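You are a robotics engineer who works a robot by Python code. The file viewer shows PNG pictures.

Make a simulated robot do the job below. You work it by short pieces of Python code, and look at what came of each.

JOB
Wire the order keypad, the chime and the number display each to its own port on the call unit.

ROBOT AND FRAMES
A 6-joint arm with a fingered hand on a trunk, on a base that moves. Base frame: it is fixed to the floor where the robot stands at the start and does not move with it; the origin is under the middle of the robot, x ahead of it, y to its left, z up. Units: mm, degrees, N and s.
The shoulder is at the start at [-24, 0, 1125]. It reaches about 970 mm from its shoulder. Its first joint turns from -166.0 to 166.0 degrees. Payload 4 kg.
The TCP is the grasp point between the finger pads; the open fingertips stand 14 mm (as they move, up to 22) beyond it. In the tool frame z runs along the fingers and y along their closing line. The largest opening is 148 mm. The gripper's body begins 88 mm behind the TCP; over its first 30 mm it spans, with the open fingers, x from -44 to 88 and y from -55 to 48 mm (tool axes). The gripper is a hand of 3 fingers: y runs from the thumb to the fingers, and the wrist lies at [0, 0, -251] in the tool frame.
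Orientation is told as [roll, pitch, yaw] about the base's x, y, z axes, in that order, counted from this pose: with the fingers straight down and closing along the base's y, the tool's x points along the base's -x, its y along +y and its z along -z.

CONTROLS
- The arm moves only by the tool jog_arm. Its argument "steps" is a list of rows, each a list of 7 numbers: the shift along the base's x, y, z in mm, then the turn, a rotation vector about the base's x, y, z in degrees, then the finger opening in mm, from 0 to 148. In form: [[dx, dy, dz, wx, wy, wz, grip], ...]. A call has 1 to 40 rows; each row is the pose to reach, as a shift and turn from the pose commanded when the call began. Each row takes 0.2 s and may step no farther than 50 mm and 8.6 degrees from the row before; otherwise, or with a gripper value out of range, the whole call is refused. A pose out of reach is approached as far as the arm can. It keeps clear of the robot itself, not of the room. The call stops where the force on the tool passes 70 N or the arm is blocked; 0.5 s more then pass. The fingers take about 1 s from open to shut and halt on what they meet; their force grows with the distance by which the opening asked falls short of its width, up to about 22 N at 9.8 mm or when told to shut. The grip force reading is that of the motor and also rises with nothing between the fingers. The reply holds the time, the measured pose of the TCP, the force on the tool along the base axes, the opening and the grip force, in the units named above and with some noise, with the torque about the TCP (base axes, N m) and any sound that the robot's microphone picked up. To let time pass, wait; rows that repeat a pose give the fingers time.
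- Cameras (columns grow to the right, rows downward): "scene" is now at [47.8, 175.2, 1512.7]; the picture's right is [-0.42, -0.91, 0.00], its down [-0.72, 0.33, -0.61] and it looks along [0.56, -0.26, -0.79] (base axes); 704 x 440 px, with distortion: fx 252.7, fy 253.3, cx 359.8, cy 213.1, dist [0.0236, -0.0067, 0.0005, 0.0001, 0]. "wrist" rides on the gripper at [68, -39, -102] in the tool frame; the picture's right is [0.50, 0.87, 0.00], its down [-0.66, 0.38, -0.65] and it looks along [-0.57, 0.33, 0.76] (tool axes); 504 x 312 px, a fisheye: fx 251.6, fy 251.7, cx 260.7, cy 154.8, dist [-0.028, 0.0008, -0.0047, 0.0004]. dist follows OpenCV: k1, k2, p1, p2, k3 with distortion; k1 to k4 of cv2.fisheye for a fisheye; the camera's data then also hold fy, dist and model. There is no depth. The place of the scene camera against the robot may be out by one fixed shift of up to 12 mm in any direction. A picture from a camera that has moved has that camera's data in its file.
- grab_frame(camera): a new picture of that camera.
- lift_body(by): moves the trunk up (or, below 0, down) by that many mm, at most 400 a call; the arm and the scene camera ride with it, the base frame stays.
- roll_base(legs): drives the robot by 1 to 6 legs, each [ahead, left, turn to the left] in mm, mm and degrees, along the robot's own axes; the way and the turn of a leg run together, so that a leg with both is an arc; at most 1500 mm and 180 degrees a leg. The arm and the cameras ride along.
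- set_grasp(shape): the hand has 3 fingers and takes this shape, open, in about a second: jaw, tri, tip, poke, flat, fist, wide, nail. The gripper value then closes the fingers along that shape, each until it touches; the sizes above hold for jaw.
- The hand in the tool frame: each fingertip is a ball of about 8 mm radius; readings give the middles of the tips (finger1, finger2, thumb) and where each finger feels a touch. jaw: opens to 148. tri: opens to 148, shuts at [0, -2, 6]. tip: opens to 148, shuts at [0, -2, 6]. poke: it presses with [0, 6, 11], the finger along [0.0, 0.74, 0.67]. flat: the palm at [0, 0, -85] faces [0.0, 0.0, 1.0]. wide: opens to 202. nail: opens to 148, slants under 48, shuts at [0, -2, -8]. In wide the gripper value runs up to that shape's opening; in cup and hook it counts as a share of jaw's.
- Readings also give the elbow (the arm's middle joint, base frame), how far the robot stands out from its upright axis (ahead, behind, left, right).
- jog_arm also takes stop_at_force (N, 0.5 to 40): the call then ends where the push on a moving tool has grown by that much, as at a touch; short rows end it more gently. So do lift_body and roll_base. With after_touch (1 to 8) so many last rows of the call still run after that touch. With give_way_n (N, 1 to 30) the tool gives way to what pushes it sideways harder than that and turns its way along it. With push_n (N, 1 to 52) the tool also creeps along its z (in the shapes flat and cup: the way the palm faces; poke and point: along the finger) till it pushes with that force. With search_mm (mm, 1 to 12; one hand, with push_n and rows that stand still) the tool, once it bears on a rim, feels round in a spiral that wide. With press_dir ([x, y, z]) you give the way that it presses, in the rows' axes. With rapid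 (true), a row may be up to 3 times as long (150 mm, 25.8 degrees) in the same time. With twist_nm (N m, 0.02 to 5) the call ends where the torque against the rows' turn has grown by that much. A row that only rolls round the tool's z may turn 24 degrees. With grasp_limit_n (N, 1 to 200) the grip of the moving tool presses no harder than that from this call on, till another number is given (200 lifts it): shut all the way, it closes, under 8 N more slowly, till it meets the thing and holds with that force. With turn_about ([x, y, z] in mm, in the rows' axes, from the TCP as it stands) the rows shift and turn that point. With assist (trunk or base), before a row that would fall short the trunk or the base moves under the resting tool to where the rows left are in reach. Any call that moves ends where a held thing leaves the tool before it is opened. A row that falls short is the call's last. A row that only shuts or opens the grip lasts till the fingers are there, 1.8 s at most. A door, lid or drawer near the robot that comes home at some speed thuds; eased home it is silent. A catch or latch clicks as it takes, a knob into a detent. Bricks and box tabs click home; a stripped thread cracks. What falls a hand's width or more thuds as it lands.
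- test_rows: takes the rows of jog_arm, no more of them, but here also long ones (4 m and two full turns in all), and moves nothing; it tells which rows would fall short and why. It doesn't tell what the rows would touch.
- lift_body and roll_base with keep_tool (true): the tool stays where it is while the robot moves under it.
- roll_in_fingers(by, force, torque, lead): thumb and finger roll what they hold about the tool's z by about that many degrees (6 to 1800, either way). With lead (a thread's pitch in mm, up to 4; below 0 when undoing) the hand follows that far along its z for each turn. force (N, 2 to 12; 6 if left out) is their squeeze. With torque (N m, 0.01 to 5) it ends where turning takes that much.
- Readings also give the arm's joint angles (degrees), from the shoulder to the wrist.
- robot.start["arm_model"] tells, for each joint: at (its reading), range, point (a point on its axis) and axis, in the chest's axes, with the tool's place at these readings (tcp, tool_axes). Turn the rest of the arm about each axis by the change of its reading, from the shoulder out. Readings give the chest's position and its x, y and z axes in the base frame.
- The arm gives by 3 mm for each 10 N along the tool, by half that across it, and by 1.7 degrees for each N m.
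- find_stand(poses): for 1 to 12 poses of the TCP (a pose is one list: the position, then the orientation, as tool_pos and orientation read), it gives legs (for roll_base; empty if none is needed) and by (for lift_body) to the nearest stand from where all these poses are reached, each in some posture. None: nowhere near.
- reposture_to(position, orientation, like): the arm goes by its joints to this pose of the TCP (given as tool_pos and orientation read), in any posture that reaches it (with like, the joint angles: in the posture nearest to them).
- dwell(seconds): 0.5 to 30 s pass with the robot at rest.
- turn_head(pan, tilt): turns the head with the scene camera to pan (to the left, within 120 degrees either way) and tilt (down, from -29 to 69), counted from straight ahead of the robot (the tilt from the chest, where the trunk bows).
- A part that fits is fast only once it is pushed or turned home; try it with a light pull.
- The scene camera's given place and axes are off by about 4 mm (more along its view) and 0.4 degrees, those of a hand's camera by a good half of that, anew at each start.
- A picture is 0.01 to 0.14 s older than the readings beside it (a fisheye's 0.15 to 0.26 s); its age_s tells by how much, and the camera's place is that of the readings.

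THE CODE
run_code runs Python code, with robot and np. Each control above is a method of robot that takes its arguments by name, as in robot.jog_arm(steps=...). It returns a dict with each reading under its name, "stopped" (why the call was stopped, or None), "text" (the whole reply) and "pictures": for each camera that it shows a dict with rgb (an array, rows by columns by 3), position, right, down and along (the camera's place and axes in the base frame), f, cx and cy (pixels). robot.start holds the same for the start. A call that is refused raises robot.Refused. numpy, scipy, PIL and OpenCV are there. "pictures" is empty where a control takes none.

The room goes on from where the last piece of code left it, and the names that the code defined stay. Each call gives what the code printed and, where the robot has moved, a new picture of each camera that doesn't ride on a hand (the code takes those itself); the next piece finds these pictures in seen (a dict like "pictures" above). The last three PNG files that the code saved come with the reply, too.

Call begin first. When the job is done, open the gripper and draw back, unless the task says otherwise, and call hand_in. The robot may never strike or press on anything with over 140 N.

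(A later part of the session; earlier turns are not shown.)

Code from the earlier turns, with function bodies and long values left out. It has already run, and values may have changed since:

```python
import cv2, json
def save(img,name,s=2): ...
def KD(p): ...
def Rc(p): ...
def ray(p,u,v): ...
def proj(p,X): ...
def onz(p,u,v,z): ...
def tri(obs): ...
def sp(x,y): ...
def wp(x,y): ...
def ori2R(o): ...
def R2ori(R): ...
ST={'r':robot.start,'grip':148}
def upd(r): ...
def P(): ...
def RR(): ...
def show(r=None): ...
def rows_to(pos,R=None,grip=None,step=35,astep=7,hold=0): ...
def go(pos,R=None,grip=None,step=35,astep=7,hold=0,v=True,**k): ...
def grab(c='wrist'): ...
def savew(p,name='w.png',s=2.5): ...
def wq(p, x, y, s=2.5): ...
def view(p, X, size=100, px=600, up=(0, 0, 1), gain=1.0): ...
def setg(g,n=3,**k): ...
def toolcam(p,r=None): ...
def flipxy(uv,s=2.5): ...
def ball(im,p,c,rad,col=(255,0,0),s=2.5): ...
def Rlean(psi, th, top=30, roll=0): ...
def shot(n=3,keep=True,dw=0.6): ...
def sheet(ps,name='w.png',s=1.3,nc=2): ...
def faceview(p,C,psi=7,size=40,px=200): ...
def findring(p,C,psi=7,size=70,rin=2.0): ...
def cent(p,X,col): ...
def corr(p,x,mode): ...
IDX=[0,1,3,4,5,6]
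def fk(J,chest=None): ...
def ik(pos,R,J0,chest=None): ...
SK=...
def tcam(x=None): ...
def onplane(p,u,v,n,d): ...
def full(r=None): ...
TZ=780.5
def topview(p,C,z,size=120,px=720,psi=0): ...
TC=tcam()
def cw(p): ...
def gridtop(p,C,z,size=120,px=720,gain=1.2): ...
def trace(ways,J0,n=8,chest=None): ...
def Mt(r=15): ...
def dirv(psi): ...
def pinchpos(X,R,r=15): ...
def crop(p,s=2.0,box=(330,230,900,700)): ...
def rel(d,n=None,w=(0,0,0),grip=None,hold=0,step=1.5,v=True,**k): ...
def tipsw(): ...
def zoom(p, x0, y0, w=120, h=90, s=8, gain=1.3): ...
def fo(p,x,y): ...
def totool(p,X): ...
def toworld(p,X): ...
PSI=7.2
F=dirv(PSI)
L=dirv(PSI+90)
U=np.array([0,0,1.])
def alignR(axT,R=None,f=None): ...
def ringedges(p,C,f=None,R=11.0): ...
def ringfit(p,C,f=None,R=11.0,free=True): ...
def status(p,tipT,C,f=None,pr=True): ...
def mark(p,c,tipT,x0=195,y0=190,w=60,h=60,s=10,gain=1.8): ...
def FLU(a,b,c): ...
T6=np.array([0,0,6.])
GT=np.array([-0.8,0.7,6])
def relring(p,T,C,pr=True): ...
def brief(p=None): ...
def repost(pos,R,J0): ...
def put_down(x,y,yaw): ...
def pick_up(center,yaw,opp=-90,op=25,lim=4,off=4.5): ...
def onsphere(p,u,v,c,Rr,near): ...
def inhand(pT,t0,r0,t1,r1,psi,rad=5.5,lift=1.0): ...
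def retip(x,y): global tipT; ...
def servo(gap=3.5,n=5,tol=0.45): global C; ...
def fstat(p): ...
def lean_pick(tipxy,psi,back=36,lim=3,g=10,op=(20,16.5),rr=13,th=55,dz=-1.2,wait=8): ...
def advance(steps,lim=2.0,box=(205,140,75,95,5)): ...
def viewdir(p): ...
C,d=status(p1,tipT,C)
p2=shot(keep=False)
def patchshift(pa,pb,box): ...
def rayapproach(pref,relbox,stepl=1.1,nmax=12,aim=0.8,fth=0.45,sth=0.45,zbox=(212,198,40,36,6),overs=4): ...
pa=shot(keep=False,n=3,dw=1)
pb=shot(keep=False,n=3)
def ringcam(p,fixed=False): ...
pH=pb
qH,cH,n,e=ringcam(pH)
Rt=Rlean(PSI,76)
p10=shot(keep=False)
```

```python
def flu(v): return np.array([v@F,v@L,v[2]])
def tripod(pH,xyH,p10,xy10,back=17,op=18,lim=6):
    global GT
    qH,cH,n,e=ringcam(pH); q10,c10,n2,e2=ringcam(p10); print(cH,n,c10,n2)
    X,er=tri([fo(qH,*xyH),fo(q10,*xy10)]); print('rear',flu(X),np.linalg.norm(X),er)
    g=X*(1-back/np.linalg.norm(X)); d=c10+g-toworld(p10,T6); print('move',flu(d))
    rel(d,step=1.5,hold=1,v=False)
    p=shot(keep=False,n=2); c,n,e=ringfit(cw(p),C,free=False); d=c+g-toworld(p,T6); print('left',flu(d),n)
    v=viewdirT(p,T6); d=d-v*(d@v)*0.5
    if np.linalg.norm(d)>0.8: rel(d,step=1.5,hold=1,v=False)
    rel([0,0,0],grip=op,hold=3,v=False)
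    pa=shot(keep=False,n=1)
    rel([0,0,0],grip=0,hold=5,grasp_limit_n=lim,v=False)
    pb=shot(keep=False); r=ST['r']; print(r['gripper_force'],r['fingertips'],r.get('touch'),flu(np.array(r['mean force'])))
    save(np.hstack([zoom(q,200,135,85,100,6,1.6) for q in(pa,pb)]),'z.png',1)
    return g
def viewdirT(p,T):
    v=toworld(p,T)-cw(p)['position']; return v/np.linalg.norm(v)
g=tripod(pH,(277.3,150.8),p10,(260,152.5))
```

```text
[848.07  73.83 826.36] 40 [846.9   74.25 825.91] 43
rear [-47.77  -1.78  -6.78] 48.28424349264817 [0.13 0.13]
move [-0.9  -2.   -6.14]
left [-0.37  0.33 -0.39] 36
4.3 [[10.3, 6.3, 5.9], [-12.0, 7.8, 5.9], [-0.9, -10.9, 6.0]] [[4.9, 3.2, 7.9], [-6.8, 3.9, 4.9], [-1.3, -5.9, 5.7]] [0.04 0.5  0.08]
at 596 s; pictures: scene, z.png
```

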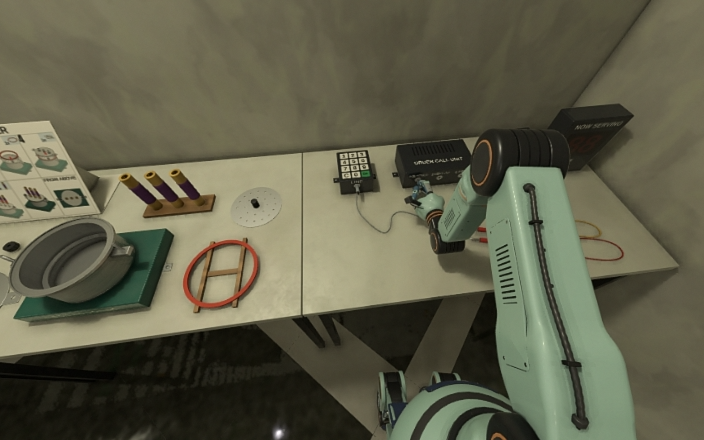

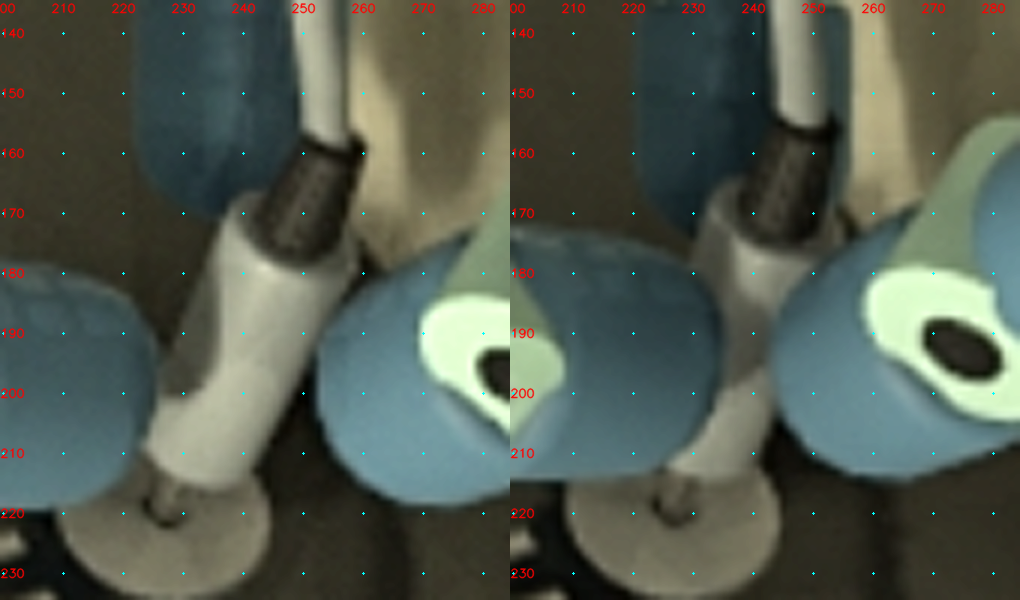

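```python
def pushhome(g,fmax=15,nmax=30,hard=24):
    rel([0,0,0],hold=3,grasp_limit_n=14,v=False)
    rel(FLU(0.4,-(g@L)+0.3,-g[2]-0.8),n=5,hold=2,v=False)
    snap=False; side=np.zeros(3); log=[]; f=np.zeros(3)
    for i in range(nmax):
        st=1.5 if (abs(f[0])<6) else 1.0
        rel(F*st+side,n=3,hold=3,v=False,**({'grasp_limit_n':20} if i==2 else {})); r=ST['r']
        f=flu(np.array(r['mean force'])); h=[l for l in r['text'].split('\n') if 'heard' in l]
        if h: snap=True
        log.append('%.1f:%.1f/%.1f/%.1f%s'%((P()+RR()@GT-C)@F,*f,h if h else ''))
        side=FLU(0,np.clip(f[1]*.3,-.5,.5)*(abs(f[1])>.7),np.clip(f[2]*.3,-.5,.5)*(abs(f[2])>.7))
        if r['stopped']: log.append(r['stopped']); break
        if (snap and f[0]<-fmax) or f[0]<-hard: break
    print(' | '.join(log)); return snap
def pulltest(target=2.0):
    log=[]
    for i in range(12):
        f=flu(np.array(ST['r']['mean force']))[0]
        if f>target: break
        rel(-F*float(np.clip((target+0.8-f)/2.2*0.8,0.7,3)),n=3,hold=3,v=False); log.append('%.1f:%.1f'%((P()+RR()@GT-C)@F,flu(np.array(ST['r']['mean force']))[0]))
    print('pull',' | '.join(log))
    rel(F*2,n=2,hold=2,v=False)
def release():
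    w=ST['r']['gripper_width']
    rel([0,0,0],grip=w+9,hold=3,v=False,grasp_limit_n=200); rel([0,0,0],grip=w+25,hold=3,v=False)
    pb=shot(keep=False); save(zoom(pb,200,130,100,110,5,1.6),'z.png',1); return pb
ok=pushhome(g)
if ok: pulltest(); pb=release()
```

```text
-30.8:-2.1/0.2/-0.9 | -30.0:-2.7/0.2/-0.8 | -28.4:-4.2/0.5/0.0 | -26.0:-3.0/0.7/-0.2 | -25.5:-4.0/-0.1/0.1 | -24.9:-6.1/0.6/0.8 | -24.7:-7.9/0.5/0.5 | -24.3:-8.7/0.6/1.3 | -24.2:-9.0/-0.1/0.8 | -22.7:-9.3/0.4/-0.3 | -22.3:-11.5/-0.0/0.1 | -19.4:-9.1/0.7/-0.4['heard: snap'] | -18.1:-9.8/1.6/-0.1 | -18.1:-9.9/0.5/-0.1 | -17.8:-11.4/1.4/0.2 | -18.6:-14.1/0.3/2.0 | -18.5:-15.6/0.5/0.9
pull -18.9:-10.0 | -19.7:-2.7 | -20.0:-0.5 | -20.2:2.2
at 639 s; pictures: scene, z.png
```

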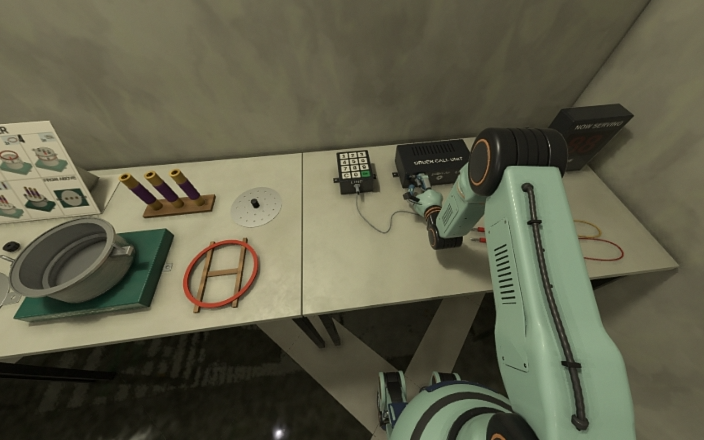

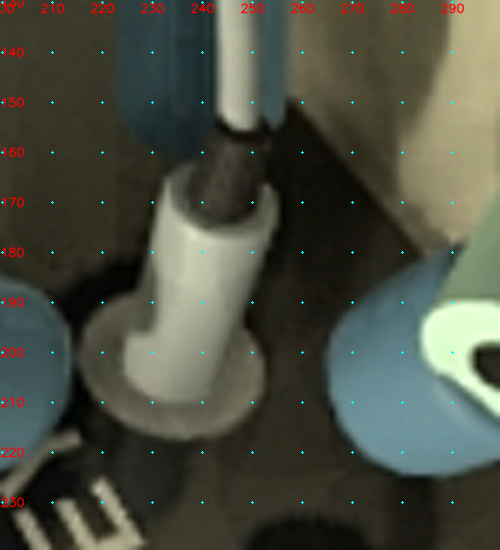

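```python
rel(U*30-F*4,step=5,v=False); rel(U*30-F*15,step=10,v=False)
go([740,50,960],Rlean(PSI,55),step=25,v=False)
repost([640,-20,980],ori2R([0,0,-60]),[8,25,0,100,2,50,-38])
cp=np.array(ST['r']['chest position']);cR=np.array(ST['r']['chest axes']).T
for d in [(40,-230,0)]:
    for n,Cc in SK.items():
        if n in('kp','KEY'): continue
        for th,b in((55,130),(55,35),(76,30)):
            J,e=ik(Cc-F*b,Rlean(PSI,th),[0,45,0,100,-20,-40,60],(cp+d,cR)); print(n,th,b,J[IDX].round(),round(e,1))
```

```text
ik [ 10.09  21.29   0.   103.12   1.82  48.   -41.03] 0.0
t 645.3 pos [640.7, -19.0, 979.0] ori [0.1, 0.1, -60.1] F [-0.7, 0.5, -0.2] M [0.0, 0.01, -0.01] w 32.4 gf 0.2 stop None J [9.9, 21.4, 0.0, 102.8, 1.8, 48.3, -40.8]
DIS 55 130 [-19.  46. 127.  13. -56.  57.] 0.0
DIS 55 35 [-16.  49. 110.  13. -42.  54.] 0.0
DIS 76 30 [-17.  60. 109.  10. -73.  57.] 0.0
CHI 55 130 [ -7.  46. 129.   0. -57.  59.] 0.0
CHI 55 35 [ -7.  49. 111.   0. -42.  59.] 0.0
CHI 76 30 [ -6.  60. 110.  -0. -74.  59.] 0.0
chime 55 130 [ 19.  47. 120. -30. -51.  66.] 0.0
chime 55 35 [ 14.  51. 103. -30. -39.  73.] 0.0
chime 76 30 [ 16.  61. 103. -24. -69.  66.] 0.0
disp 55 130 [ 40.  56.  94. -65. -45.  90.] 0.0
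disp 55 35 [ 33.  61.  77. -70. -37. 104.] 0.0
disp 76 30 [ 35.  70.  76. -50. -59.  85.] 0.0
at 645 s; pictures: scene
```

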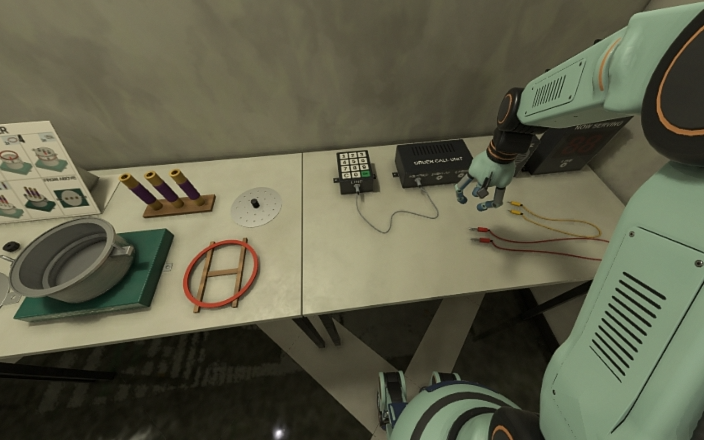

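```python
r=upd(robot.roll_base(legs=[[40,-230,0]])); show(); print(r['robot x, y, heading'],r['stands out'])
r=upd(robot.turn_head(pan=-12,tilt=55))
go([660,-300,930],ori2R([0,0,-23]),grip=148,hold=3,v=False)
pb=shot(keep=False)
def gridtop(p,C,z,size=120,px=720,gain=1.2,gs=None):
    gs=gs or (10 if size<=160 else 50)
    im,Q=topview(p,C,z,size,px); im=np.clip(im*gain,0,255).astype(np.uint8).copy(); s=px/size
    xs=range(int(np.ceil((C[0]-size/2)/gs))*gs,int(C[0]+size/2),gs); ys=range(int(np.ceil((C[1]-size/2)/gs))*gs,int(C[1]+size/2),gs)
    for x in xs:
        v=int(round((px-1)/2-(x-C[0])*s)); cv2.putText(im,str(x),(2,v+4),0,.4,(255,0,0),1,cv2.LINE_AA)
        for y in ys: cv2.circle(im,(int(round((px-1)/2-(y-C[1])*s)),v),1,(0,0,255),-1)
    for y in ys: cv2.putText(im,str(y),(int(round((px-1)/2-(y-C[1])*s))-16,12),0,.4,(255,0,0),1,cv2.LINE_AA)
    return im
save(gridtop(cw(pb),[740,-330],TZ+3,560,840,1.2)[120:720],'t.png',1)
```

```text
t 648.0 pos [680.9, -250.4, 980.1] ori [0.0, 0.0, -60.4] F [0.0, 0.6, -0.7] M [-0.02, 0.0, -0.01] w 32.4 gf 0.1 stop None J [9.9, 21.4, 0.0, 102.8, 1.8, 48.3, -40.7]
[216.9, -166.9, 0.1] [526.0, 279.0, 335.0, 260.0]
at 652 s; pictures: scene, t.png
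```

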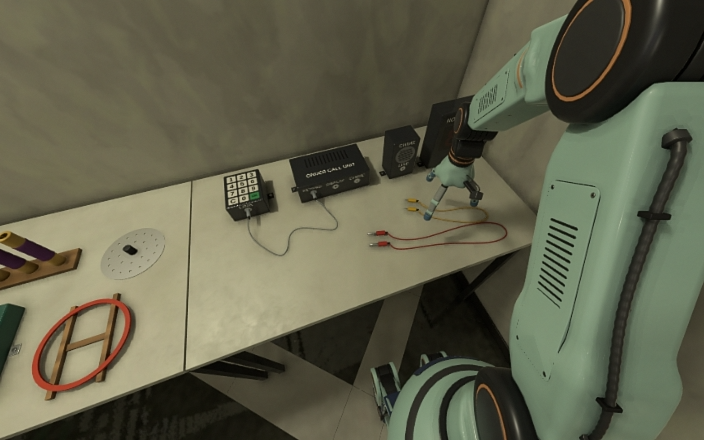

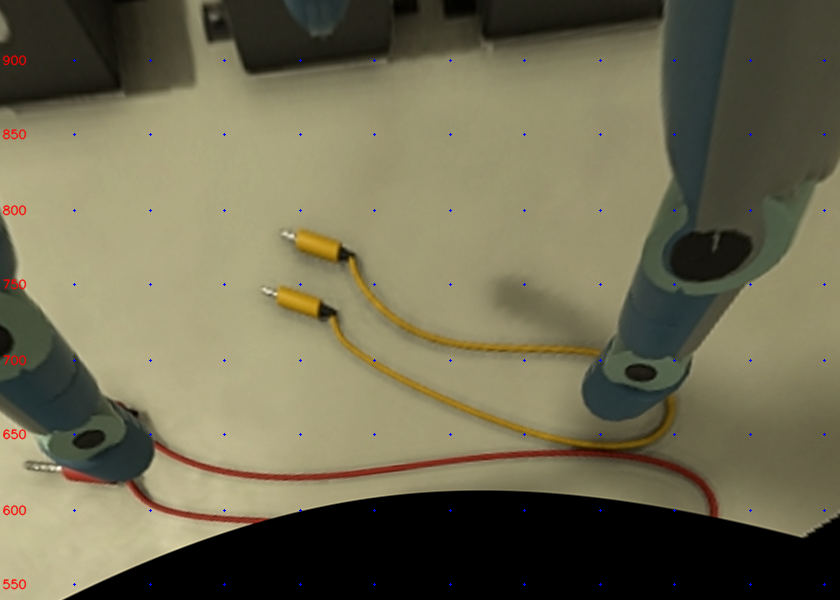

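```python
go([755,-255,835],ori2R([0,0,-108]),grip=70,hold=2,astep=8,v=False)
pa=shot(keep=False)
go([760,-250,830],ori2R([0,0,-50]),hold=2,astep=8,v=False)
pb=shot(keep=False)
save(np.hstack([gridtop(cw(q),[758,-256],TZ+6,90,630) for q in(pa,pb)]),'t.png',1)
```

```text
at 658 s; pictures: scene, t.png
```

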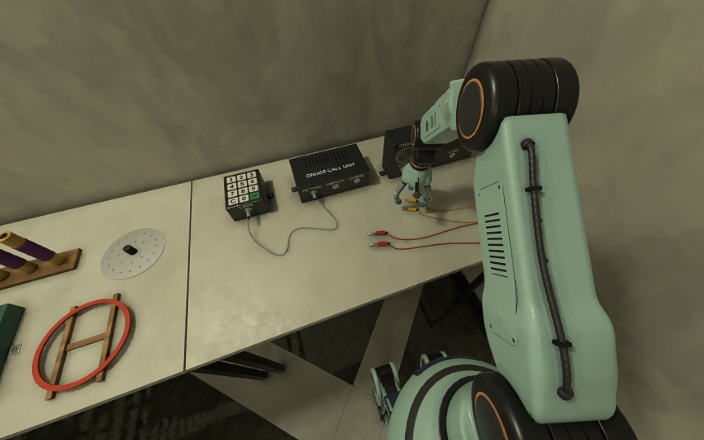

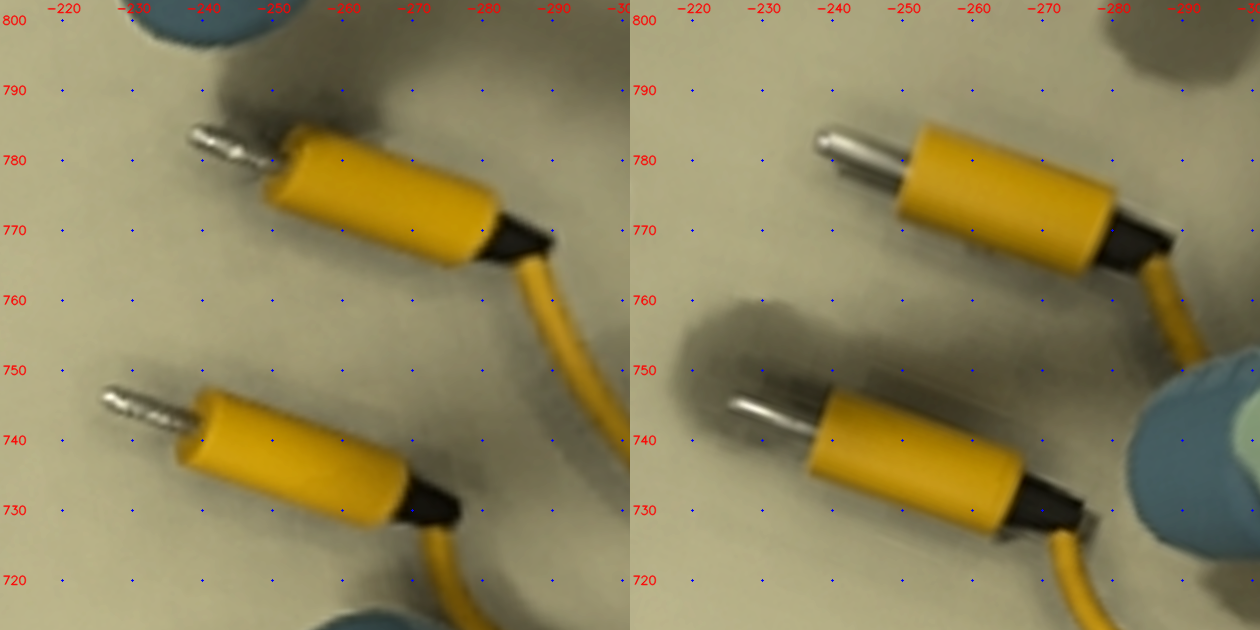

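```python
def hover(tipxy,psi,th=55,back=36,size=90,px=540,h=15,rad=5.5,rr=13):
    Rg=Rlean(psi,th,roll=2.5); G=np.array([tipxy[0],tipxy[1],TZ+5.5])-dirv(psi)*back
    go(pinchpos(G+[0,0,50],Rg,rr),Rg,hold=1,step=25,v=False)
    go(pinchpos(G+[0,0,h]+dirv(psi+90)*2,Rg,rr),Rg,hold=2,step=6)
    pb=shot(keep=False)
    save(gridtop(cw(pb),G+dirv(psi)*5,TZ+rad,size,px,1.3),'t.png',1); return pb
go([720,-260,950],ori2R([0,0,-70]),grip=23,v=False)
repost([750,-270,940],Rlean(72.4,55,roll=2.5),[25,35,0,100,-110,-60,110])
pb=hover([783.7,-238],72.4)
```

```text
ik [  30.59   47.27    0.     83.9  -121.06  -75.82  104.16] 0.0
t 662.3 pos [750.6, -270.7, 940.6] ori [33.2, 47.0, -64.3] F [0.9, 0.2, -0.4] M [0.0, -0.01, -0.02] w 22.0 gf 0.2 stop None J [30.8, 47.4, 0.0, 83.5, -120.9, -76.1, 104.3]
t 665.3 pos [772.1, -272.9, 810.6] ori [32.7, 46.9, -64.4] F [0.0, -0.2, -0.1] M [-0.02, 0.01, 0.0] w 22.0 gf 0.2 stop None J [29.0, 65.1, 0.0, 70.7, -119.2, -72.5, 100.7]
at 666 s; pictures: scene, t.png
```

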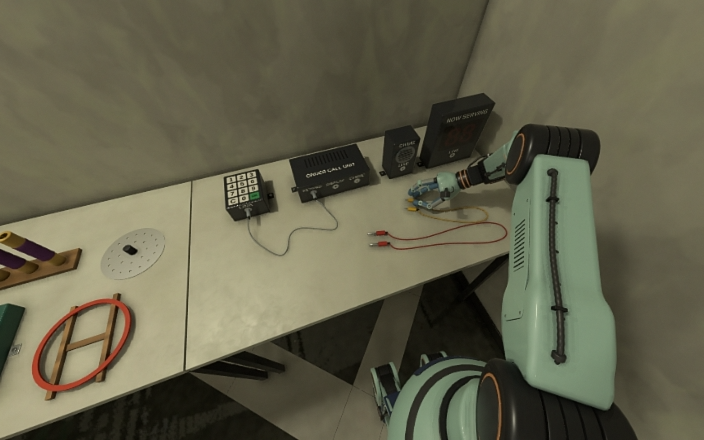

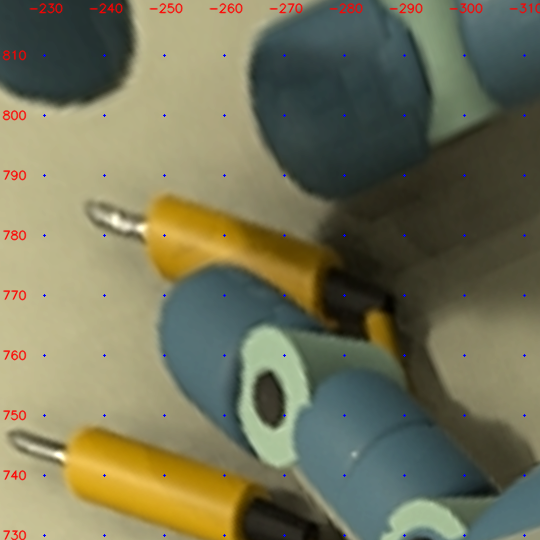

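```python
pT,pc,pd=lean_pick([784.7,-237],72.4,back=35,lim=3,g=9.5,th=54,dz=-1.0,wait=3)
```

```text
touch [ 771.8 -271.5  798.6] [None, [-20.0, 6.6, 11.0], [-5.6, -16.4, 14.8]]
w 14.0 gf 3.2 [[8.8, 6.0, 3.8], [-10.9, 8.5, 5.0], [0.3, -12.9, 5.0]] [None, [-10.4, 0.5, 6.2], [-4.4, -9.4, 5.9]]
w 13.7 gf 3.1 [[8.8, 6.0, 3.8], [-11.4, 7.0, 5.7], [0.2, -14.4, 6.4]] [None, [-10.3, 0.5, 6.5], [-4.2, -9.0, 6.7]] None
w 13.7 gf 3.2 [[8.8, 6.0, 3.8], [-11.4, 7.0, 5.7], [0.2, -14.4, 6.4]] [None, [-9.9, 1.3, 7.5], [-3.2, -9.0, 6.7]]
at 678 s; pictures: scene, z.png
```

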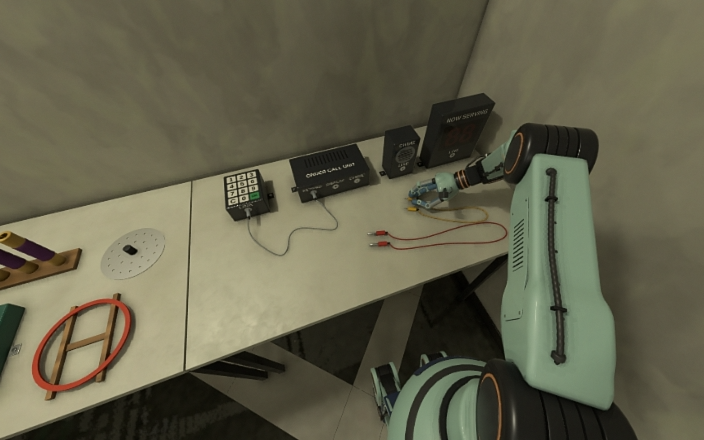

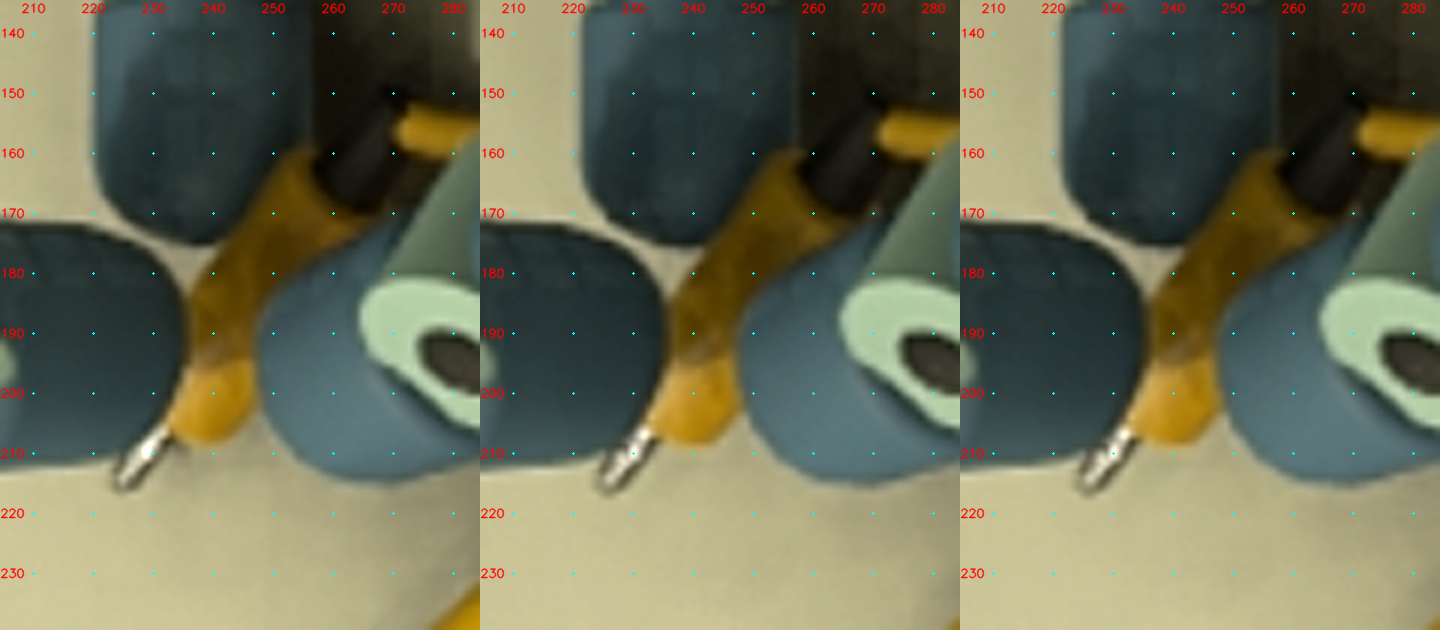

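```python
tipT,relT,lat=inhand(pT,(225.3,214.2),(270.5,151.5),(226.5,214.5),(271,152),72.4,lift=0.5)
axT=(tipT-relT)/np.linalg.norm(tipT-relT); print(RR()@axT)
C=np.array([893.5,-262,827.])
rel(U*30,step=5,v=False)
Ri=alignR(axT)
go(C-F*60-Ri@tipT,Ri,step=8,astep=3,hold=1)
p1=shot(keep=False); C,d=status(p1,tipT,C); print(ST['r'].get('touch'))
save(np.hstack([zoom(p1,205,135,80,100,5),gridtop(cw(p1),[885,-262],TZ,125,500,1.5)]),'z.png',1)
```

```text
len 50.72012328589283 psi 72.72316170096734
tip0 [ 7.8   7.06 35.  ] plane [ 7.08  6.71 36.26] sphere [ 7.24  6.59 35.88] dirs [15.14 48.67 -1.17] [14.89 48.48 -0.88]
[ 0.3   0.96 -0.02]
t 684.1 pos [799.4, -271.4, 838.9] ori [33.9, 46.1, -129.0] F [0.5, -0.3, 0.2] M [0.03, 0.01, 0.0] w 13.8 gf 3.0 stop None J [17.2, 46.3, 0.0, 115.4, -30.6, -46.2, 71.0]
ring [ 894.85 -263.83  826.83] 58 0.08 hole-tip fwd/left/up [60.62 -2.66  0.89]
[None, [-10.4, 1.7, 6.1], [-4.0, -8.8, 7.0]]
at 685 s; pictures: scene, z.png
```

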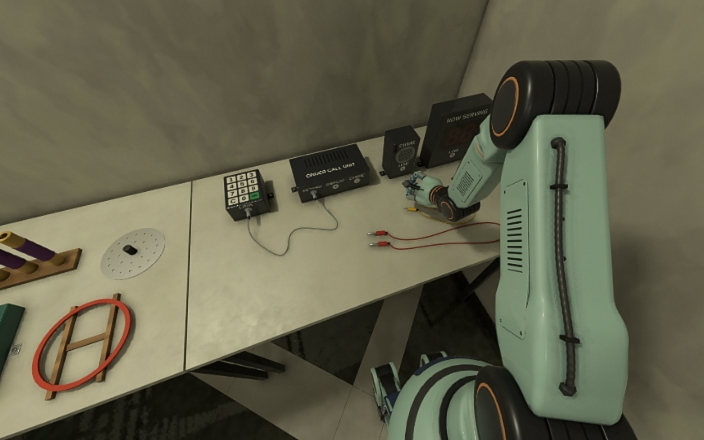

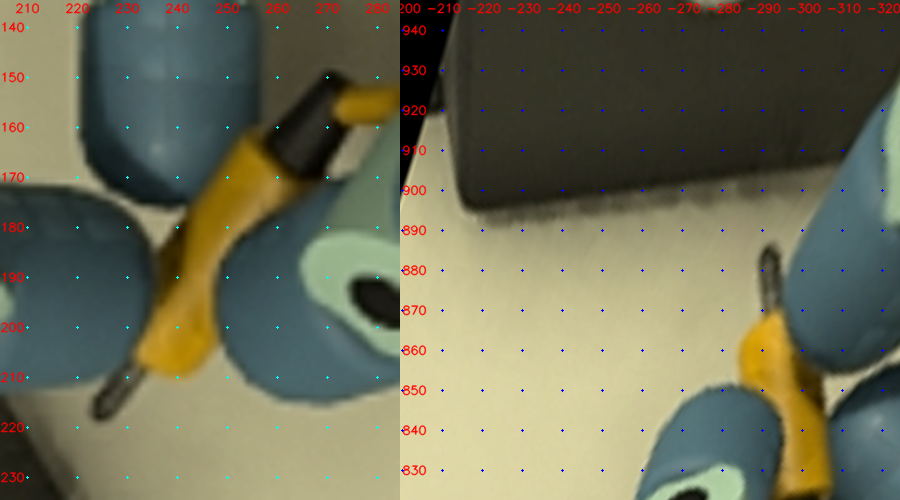

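```python
def prep(x,y,dist=9,box=(200,190,60,55)):
    global C
    retip(x,y)
    vd=RR()@(tipT-TC['position']); vd/=np.linalg.norm(vd)
    go(C-F*22-RR()@tipT+U*5,None,step=5,hold=1,v=False)
    p1=shot(keep=False); C,d=status(p1,tipT,C)
    rel(C-F*1.0-vd*dist-toworld(p1,tipT),step=3,hold=1,v=False)
    p2=shot(keep=False); c2=fstat(p2)
    save(np.hstack([mark(p1,C,tipT,*box,s=8),mark(p2,c2,tipT,*box,s=8)]),'z.png',1); return p2
p2=prep(225.6,216.3)
```

```text
tipT [ 8.36  6.6  36.49]
ring [ 895.15 -263.65  828.12] 58 0.08 hole-tip fwd/left/up [22.74  0.17 -5.71]
n 33 hole-tip [ 6.92 -4.28 -6.17] force [ 0.4  -0.11 -0.35] [None, [-10.0, 1.0, 6.8], [-4.3, -8.6, 7.2]]
at 690 s; pictures: scene, z.png
```

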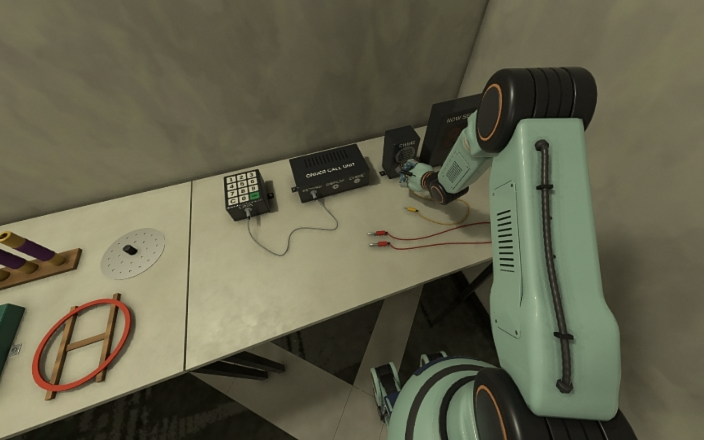

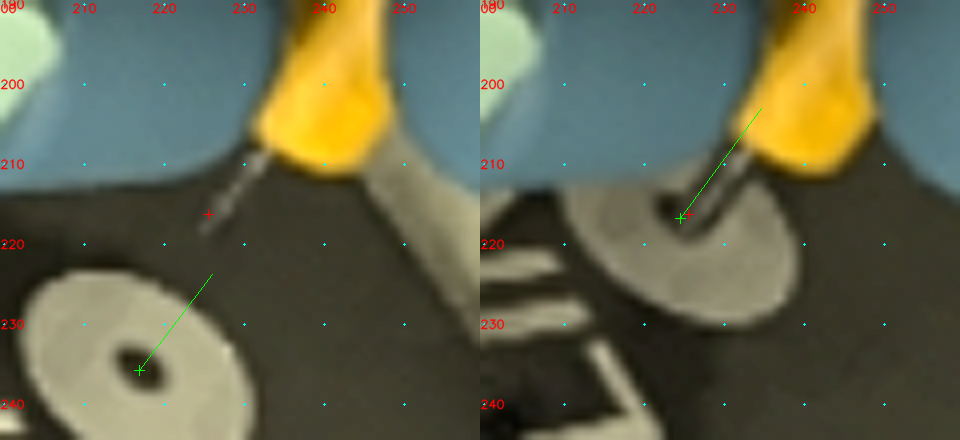

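```python
retip(226.5,217.0)
RB=(254,156,270,172)
ps=rayapproach(p2,RB,nmax=16,aim=0.5,stepl=1.1,overs=4,fth=0.5,sth=0.5)
```

```text
tipT [ 8.12  6.14 37.4 ]
0 n 34 along 9.2 err [ 0.19 -0.81  0.68] F [ 0.05  0.   -0.12] shift [0. 0.] gf 3.0
1 n 32 along 7.0 err [-0.31 -0.91  0.27] F [ 0.28 -0.09 -0.26] shift [0. 0.] gf 2.8
2 n 34 along 5.5 err [ 0.15 -0.12  0.22] F [-0.19  0.    0.03] shift [0.12 0.  ] gf 3.0
3 n 36 along 6.5 err [0.67 0.82 0.12] F [ 0.13 -0.07 -0.23] shift [0.12 0.  ] gf 2.8
4 n 32 along 3.8 err [-1.01 -0.55 -0.61] F [-0.02 -0.23 -0.32] shift [-0.25 -0.12] gf 3.0
5 n 34 along 2.8 err [-0.06  0.12 -0.13] F [-0.06 -0.15 -0.2 ] shift [-0.12 -0.12] gf 3.0
6 n 34 along 2.8 err [-0.06  0.12 -0.14] F [-0.14 -0.1  -0.28] shift [ 1.25 -0.12] gf 3.2
at 701 s; pictures: scene, z.png
```

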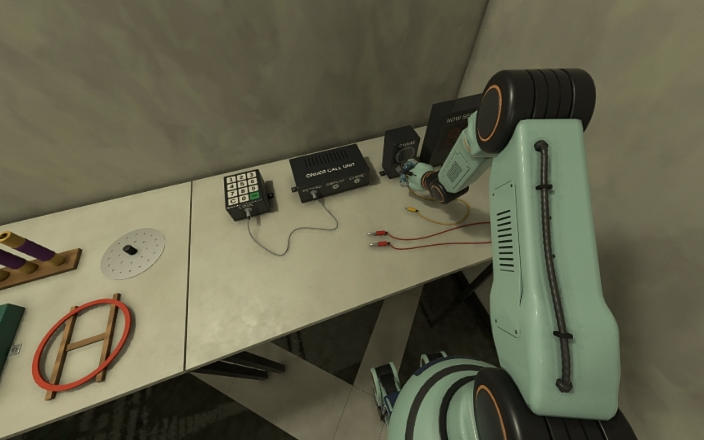

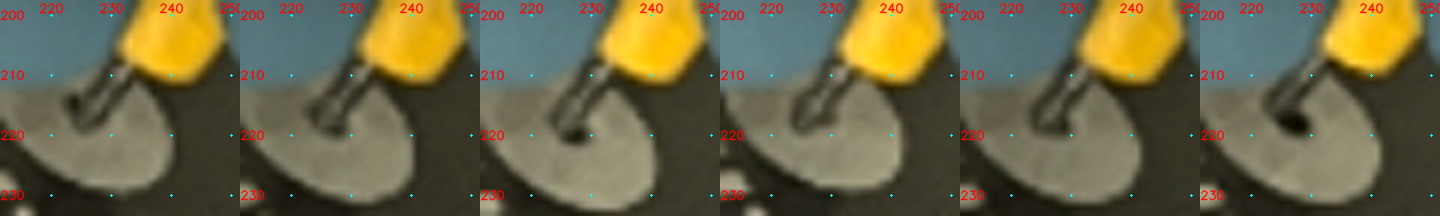

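```python
p2=shot(keep=False,n=4,dw=1); c2=fstat(p2); print(ST['r']['fingertips'],ST['r']['gripper_width'])
save(np.hstack([zoom(q,205,140,80,95,7,1.6) for q in(ps[-2],p2)]),'z.png',1)
```

```text
n 34 hole-tip [ 2.2  -1.05 -1.98] force [ 0.05  0.24 -0.31] [None, [-8.5, 0.3, 5.8], [-3.4, -8.7, 7.6]]
[[8.8, 6.0, 3.8], [-10.6, 6.8, 4.8], [0.2, -14.4, 6.4]] 13.4
at 702 s; pictures: scene, z.png
```

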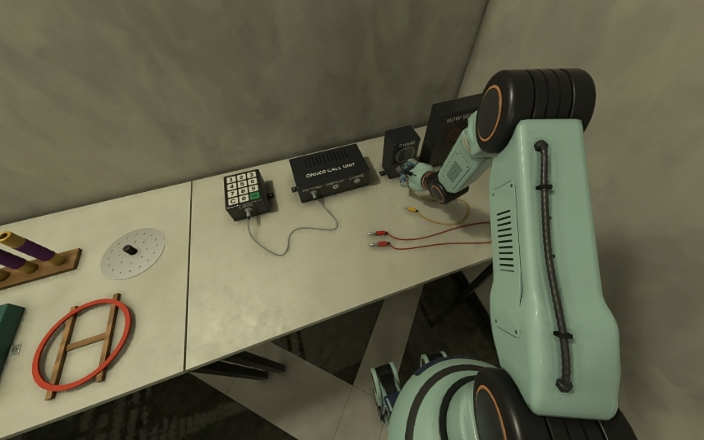

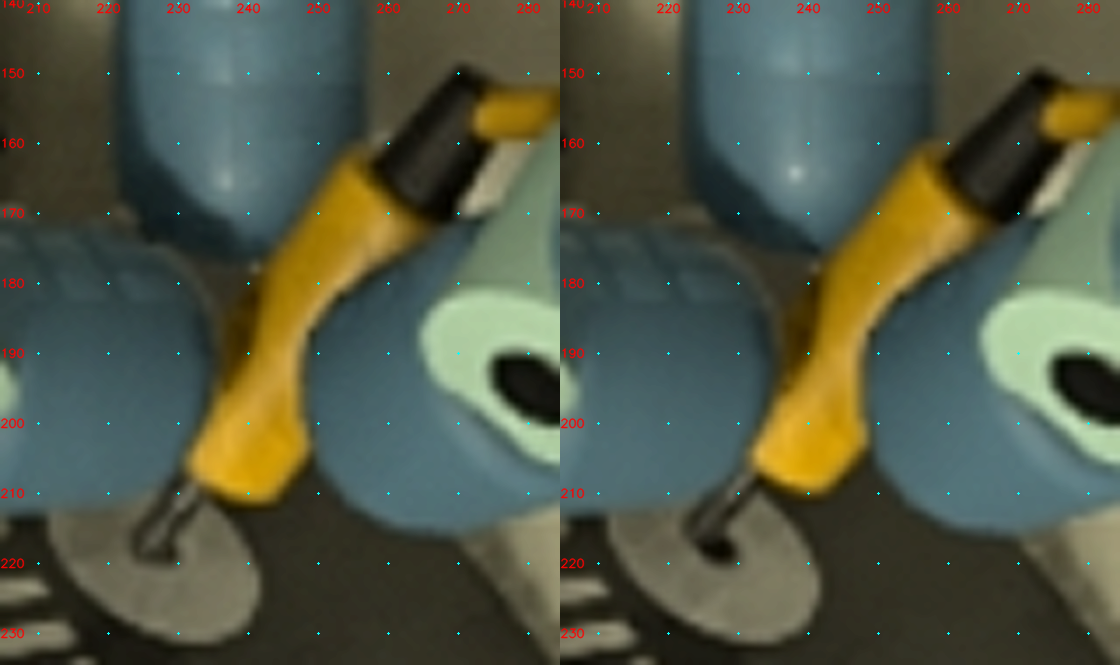

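```python
retip(225.0,214.9)
ps=rayapproach(p2,RB,nmax=12,aim=0.4,stepl=1.0,overs=4.5,fth=0.5,sth=0.5)
```

```text
tipT [ 8.15  7.09 35.41]
0 n 33 along 4.4 err [ 0.42  1.64 -0.64] F [-0.17  0.12 -0.2 ] shift [-0.62 -0.12] gf 3.3
at 703 s; pictures: scene, z.png
```

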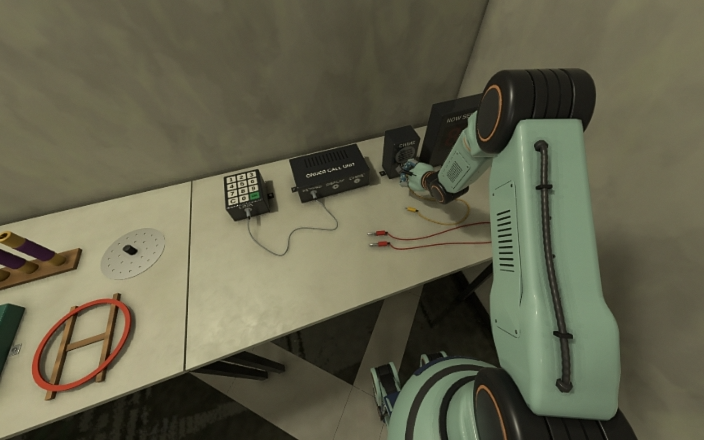

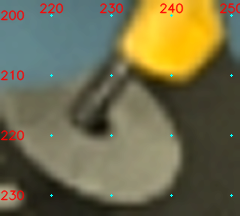

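```python
def chan(p,kind):
    A=p['rgb'][::-1,::-1].astype(np.float32); s=A.sum(2)+20
    return (A[...,0]-A[...,2])/s if kind=='y' else (A[...,0]-A[...,1])/s
def cshift(pa,pb,box,kind):
    x0,y0,x1,y1=box; A=chan(pa,kind);B=chan(pb,kind)
    up=lambda I,m:cv2.resize(np.ascontiguousarray(I[y0-m:y1+m,x0-m:x1+m]),None,fx=8,fy=8,interpolation=cv2.INTER_CUBIC)
    m=cv2.matchTemplate(up(B,4),up(A,0),cv2.TM_CCOEFF_NORMED); i,j=np.unravel_index(m.argmax(),m.shape)
    return np.array([j-32,i-32])/8.
def raytrack(pref,tip_px,fbox,rbox,kind='y',k=0.55,stepl=1.0,nmax=12,aim=0.4,fth=0.5,overs=4.5,zbox=(212,198,40,36,6)):
    global tipT
    ps=[]; D0=np.linalg.norm(tipT-TC['position'])
    for i in range(nmax):
        p=shot(keep=False,n=2,dw=1.0); ps.append(p)
        sf=cshift(pref,p,fbox,kind); sr=cshift(pref,p,rbox,kind); t=np.array(tip_px)+sf+(sf-sr)*k
        o,dd=ray(*fo(TC,*t)); tipT=o+dd*D0
        c,n,e=ringfit(cw(p),C,free=False); f=flu(np.array(ST['r']['mean force'])); v=viewdir(p)
        d=c-F*aim-toworld(p,tipT); along=d@v; err=d-v*along
        print(i,'n',n,'along %.1f'%along,'err',flu(err).round(1),'F',f.round(1),'tip',t.round(1))
        if f[0]<-fth or along<-overs or not ST['r'].get('touch'): break
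        if i<nmax-1: rel(err*0.65+v*(stepl if np.linalg.norm(err)<0.9 else 0.3),n=2,hold=1,v=False)
    save(np.hstack([zoom(q,*zbox,1.8) for q in ps[-6:]]),'z.png',1)
    return ps
FB=(234,200,250,213); RB=(250,158,266,174)
ps=raytrack(p2,(225.0,214.9),FB,RB)
```

```text
0 n 33 along 4.4 err [ 0.1  0.8 -0.4] F [-0.  -0.1 -0.2] tip [225.8 216.2]
1 n 36 along 6.6 err [0.7 0.8 0.1] F [ 0.   0.3 -0.2] tip [225.6 216. ]
2 n 34 along 3.3 err [ 0.1  0.3 -0.1] F [ 0.   0.1 -0.2] tip [225.9 216.6]
3 n 34 along 3.0 err [ 0.   0.2 -0.1] F [ 0.1 -0.3 -0.2] tip [225.7 216.6]
4 n 33 along 0.5 err [ 0.4 -0.2  0.5] F [ 0.1 -0.1 -0.3] tip [225.6 216.7]
5 n 33 along 2.3 err [-0.1 -0.2  0. ] F [ 0.2  0.1 -0.2] tip [225.8 216.9]
6 n 31 along 0.8 err [-0.5 -1.2  0.2] F [-0.  -0.2  0. ] tip [225.8 216.7]
7 n 33 along 0.9 err [-0.6 -0.1 -0.5] F [ 0.   0.2 -0.2] tip [225.7 216.9]
8 n 33 along -1.4 err [-0.2  0.4 -0.4] F [ 0.1 -0.2 -0.4] tip [225.7 216.9]
9 n 34 along -1.5 err [0.2 0.3 0. ] F [ 0.1  0.  -0.1] tip [225.4 216.9]
10 n 33 along -4.6 err [ 0.2 -0.   0.2] F [ 0.1 -0.  -0.5] tip [225.4 216.7]
at 721 s; pictures: scene, z.png
```

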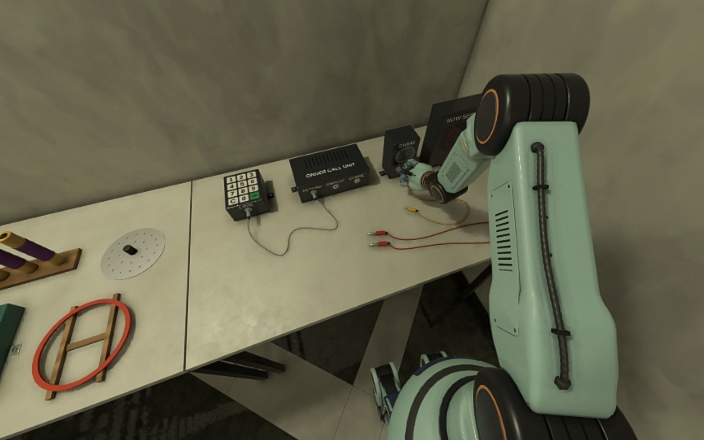

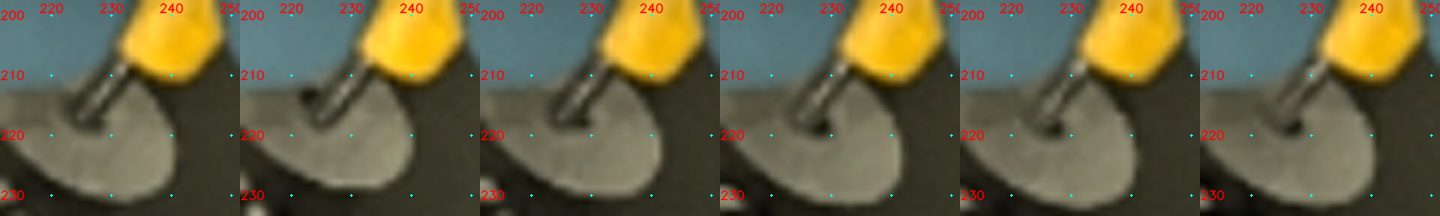

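```python
pr=ps[-1]
save(zoom(pr,212,198,38,34,12,2.0),'y.png',1)
ps=raytrack(pr,(224.9,215.9),FB,RB,nmax=6,overs=8,aim=0.2,fth=0.4,stepl=0.9)
```

```text
0 n 33 along -4.5 err [0.5 0.6 0.1] F [-0.4 -0.2 -0.1] tip [224.9 215.7]
at 722 s; pictures: scene, y.png, z.png
```

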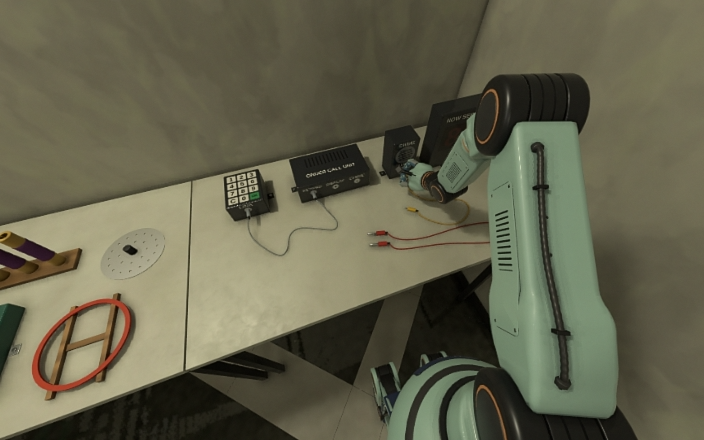

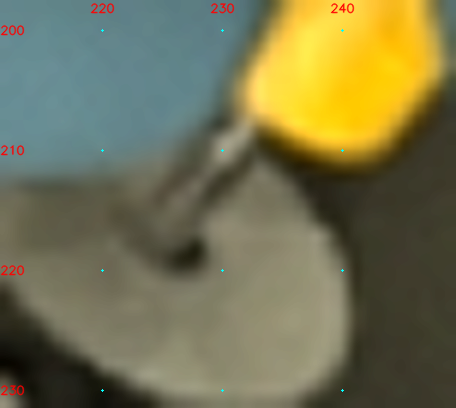

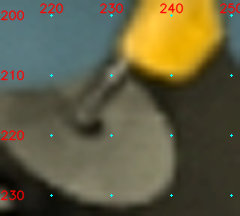

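```python
def nudge(*moves,zb=(212,198,38,34,9,2.0)):
    out=[]
    for m in moves:
        if np.any(m): rel(FLU(*m),n=3,hold=1,v=False)
        p=shot(keep=False,n=4,dw=2.5); fstat(p); out.append(p)
        if flu(np.array(ST['r']['mean force']))[0]<-1.2 or not ST['r'].get('touch'): break
    save(np.hstack([zoom(q,*zb) for q in out]),'z.png',1); return out
o=nudge((0,0,0),(0.7,0.6,0),(1,0,0))
```

```text
n 33 hole-tip [-2.06  2.52  3.04] force [ 0.31 -0.11 -0.2 ] [None, [-8.9, 0.2, 6.4], [-4.1, -8.8, 7.2]]
n 32 hole-tip [-2.46  1.73  3.09] force [-0.05  0.04 -0.13] [None, [-8.7, 0.6, 5.8], [-4.5, -9.0, 7.0]]
n 33 hole-tip [-3.73  1.05  2.3 ] force [-0.07  0.08  0.23] None
at 732 s; pictures: scene, z.png
```

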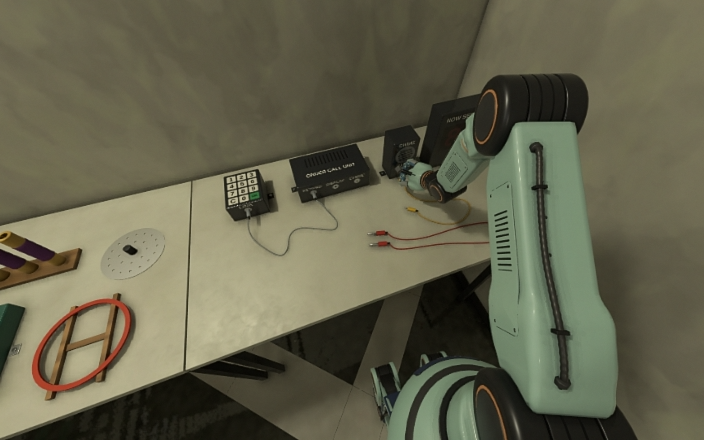

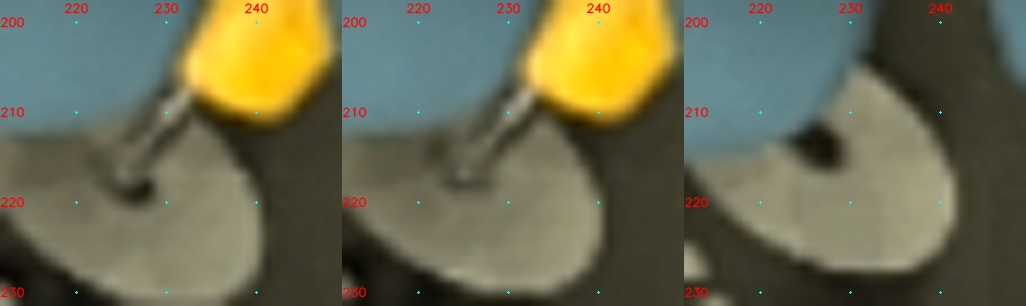

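```python
def lookdown():
    rel(-F*40+U*10+L*15,step=10,grip=50,hold=3,v=False,grasp_limit_n=200)
    pb=shot(keep=False)
    save(gridtop(cw(pb),C-F*50,TZ+5.5,130,520,1.4),'t.png',1)
lookdown()
```

```text
at 734 s; pictures: scene, t.png
```

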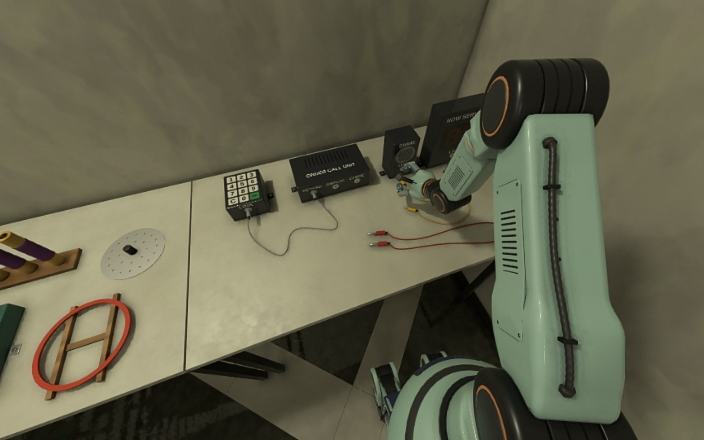

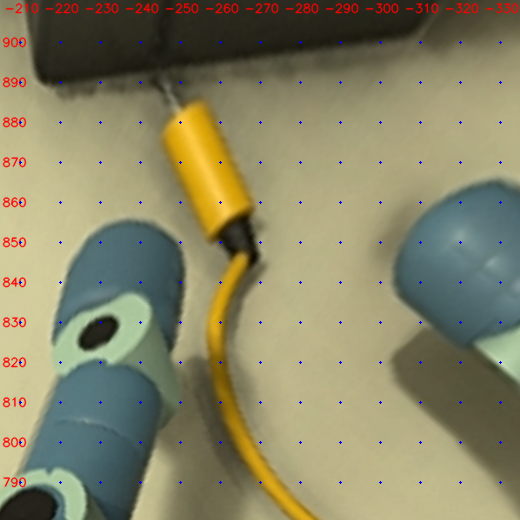

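```python
pb=hover([892,-243.5],27,th=55,size=80,px=480)
```

```text
t 737.3 pos [858.8, -261.1, 808.7] ori [33.1, 46.7, -109.4] F [0.4, 0.2, 0.3] M [-0.01, 0.0, 0.02] w 49.3 gf 0.1 stop None J [20.7, 56.6, 0.0, 92.8, -67.0, -44.6, 90.6]
at 738 s; pictures: scene, t.png
```

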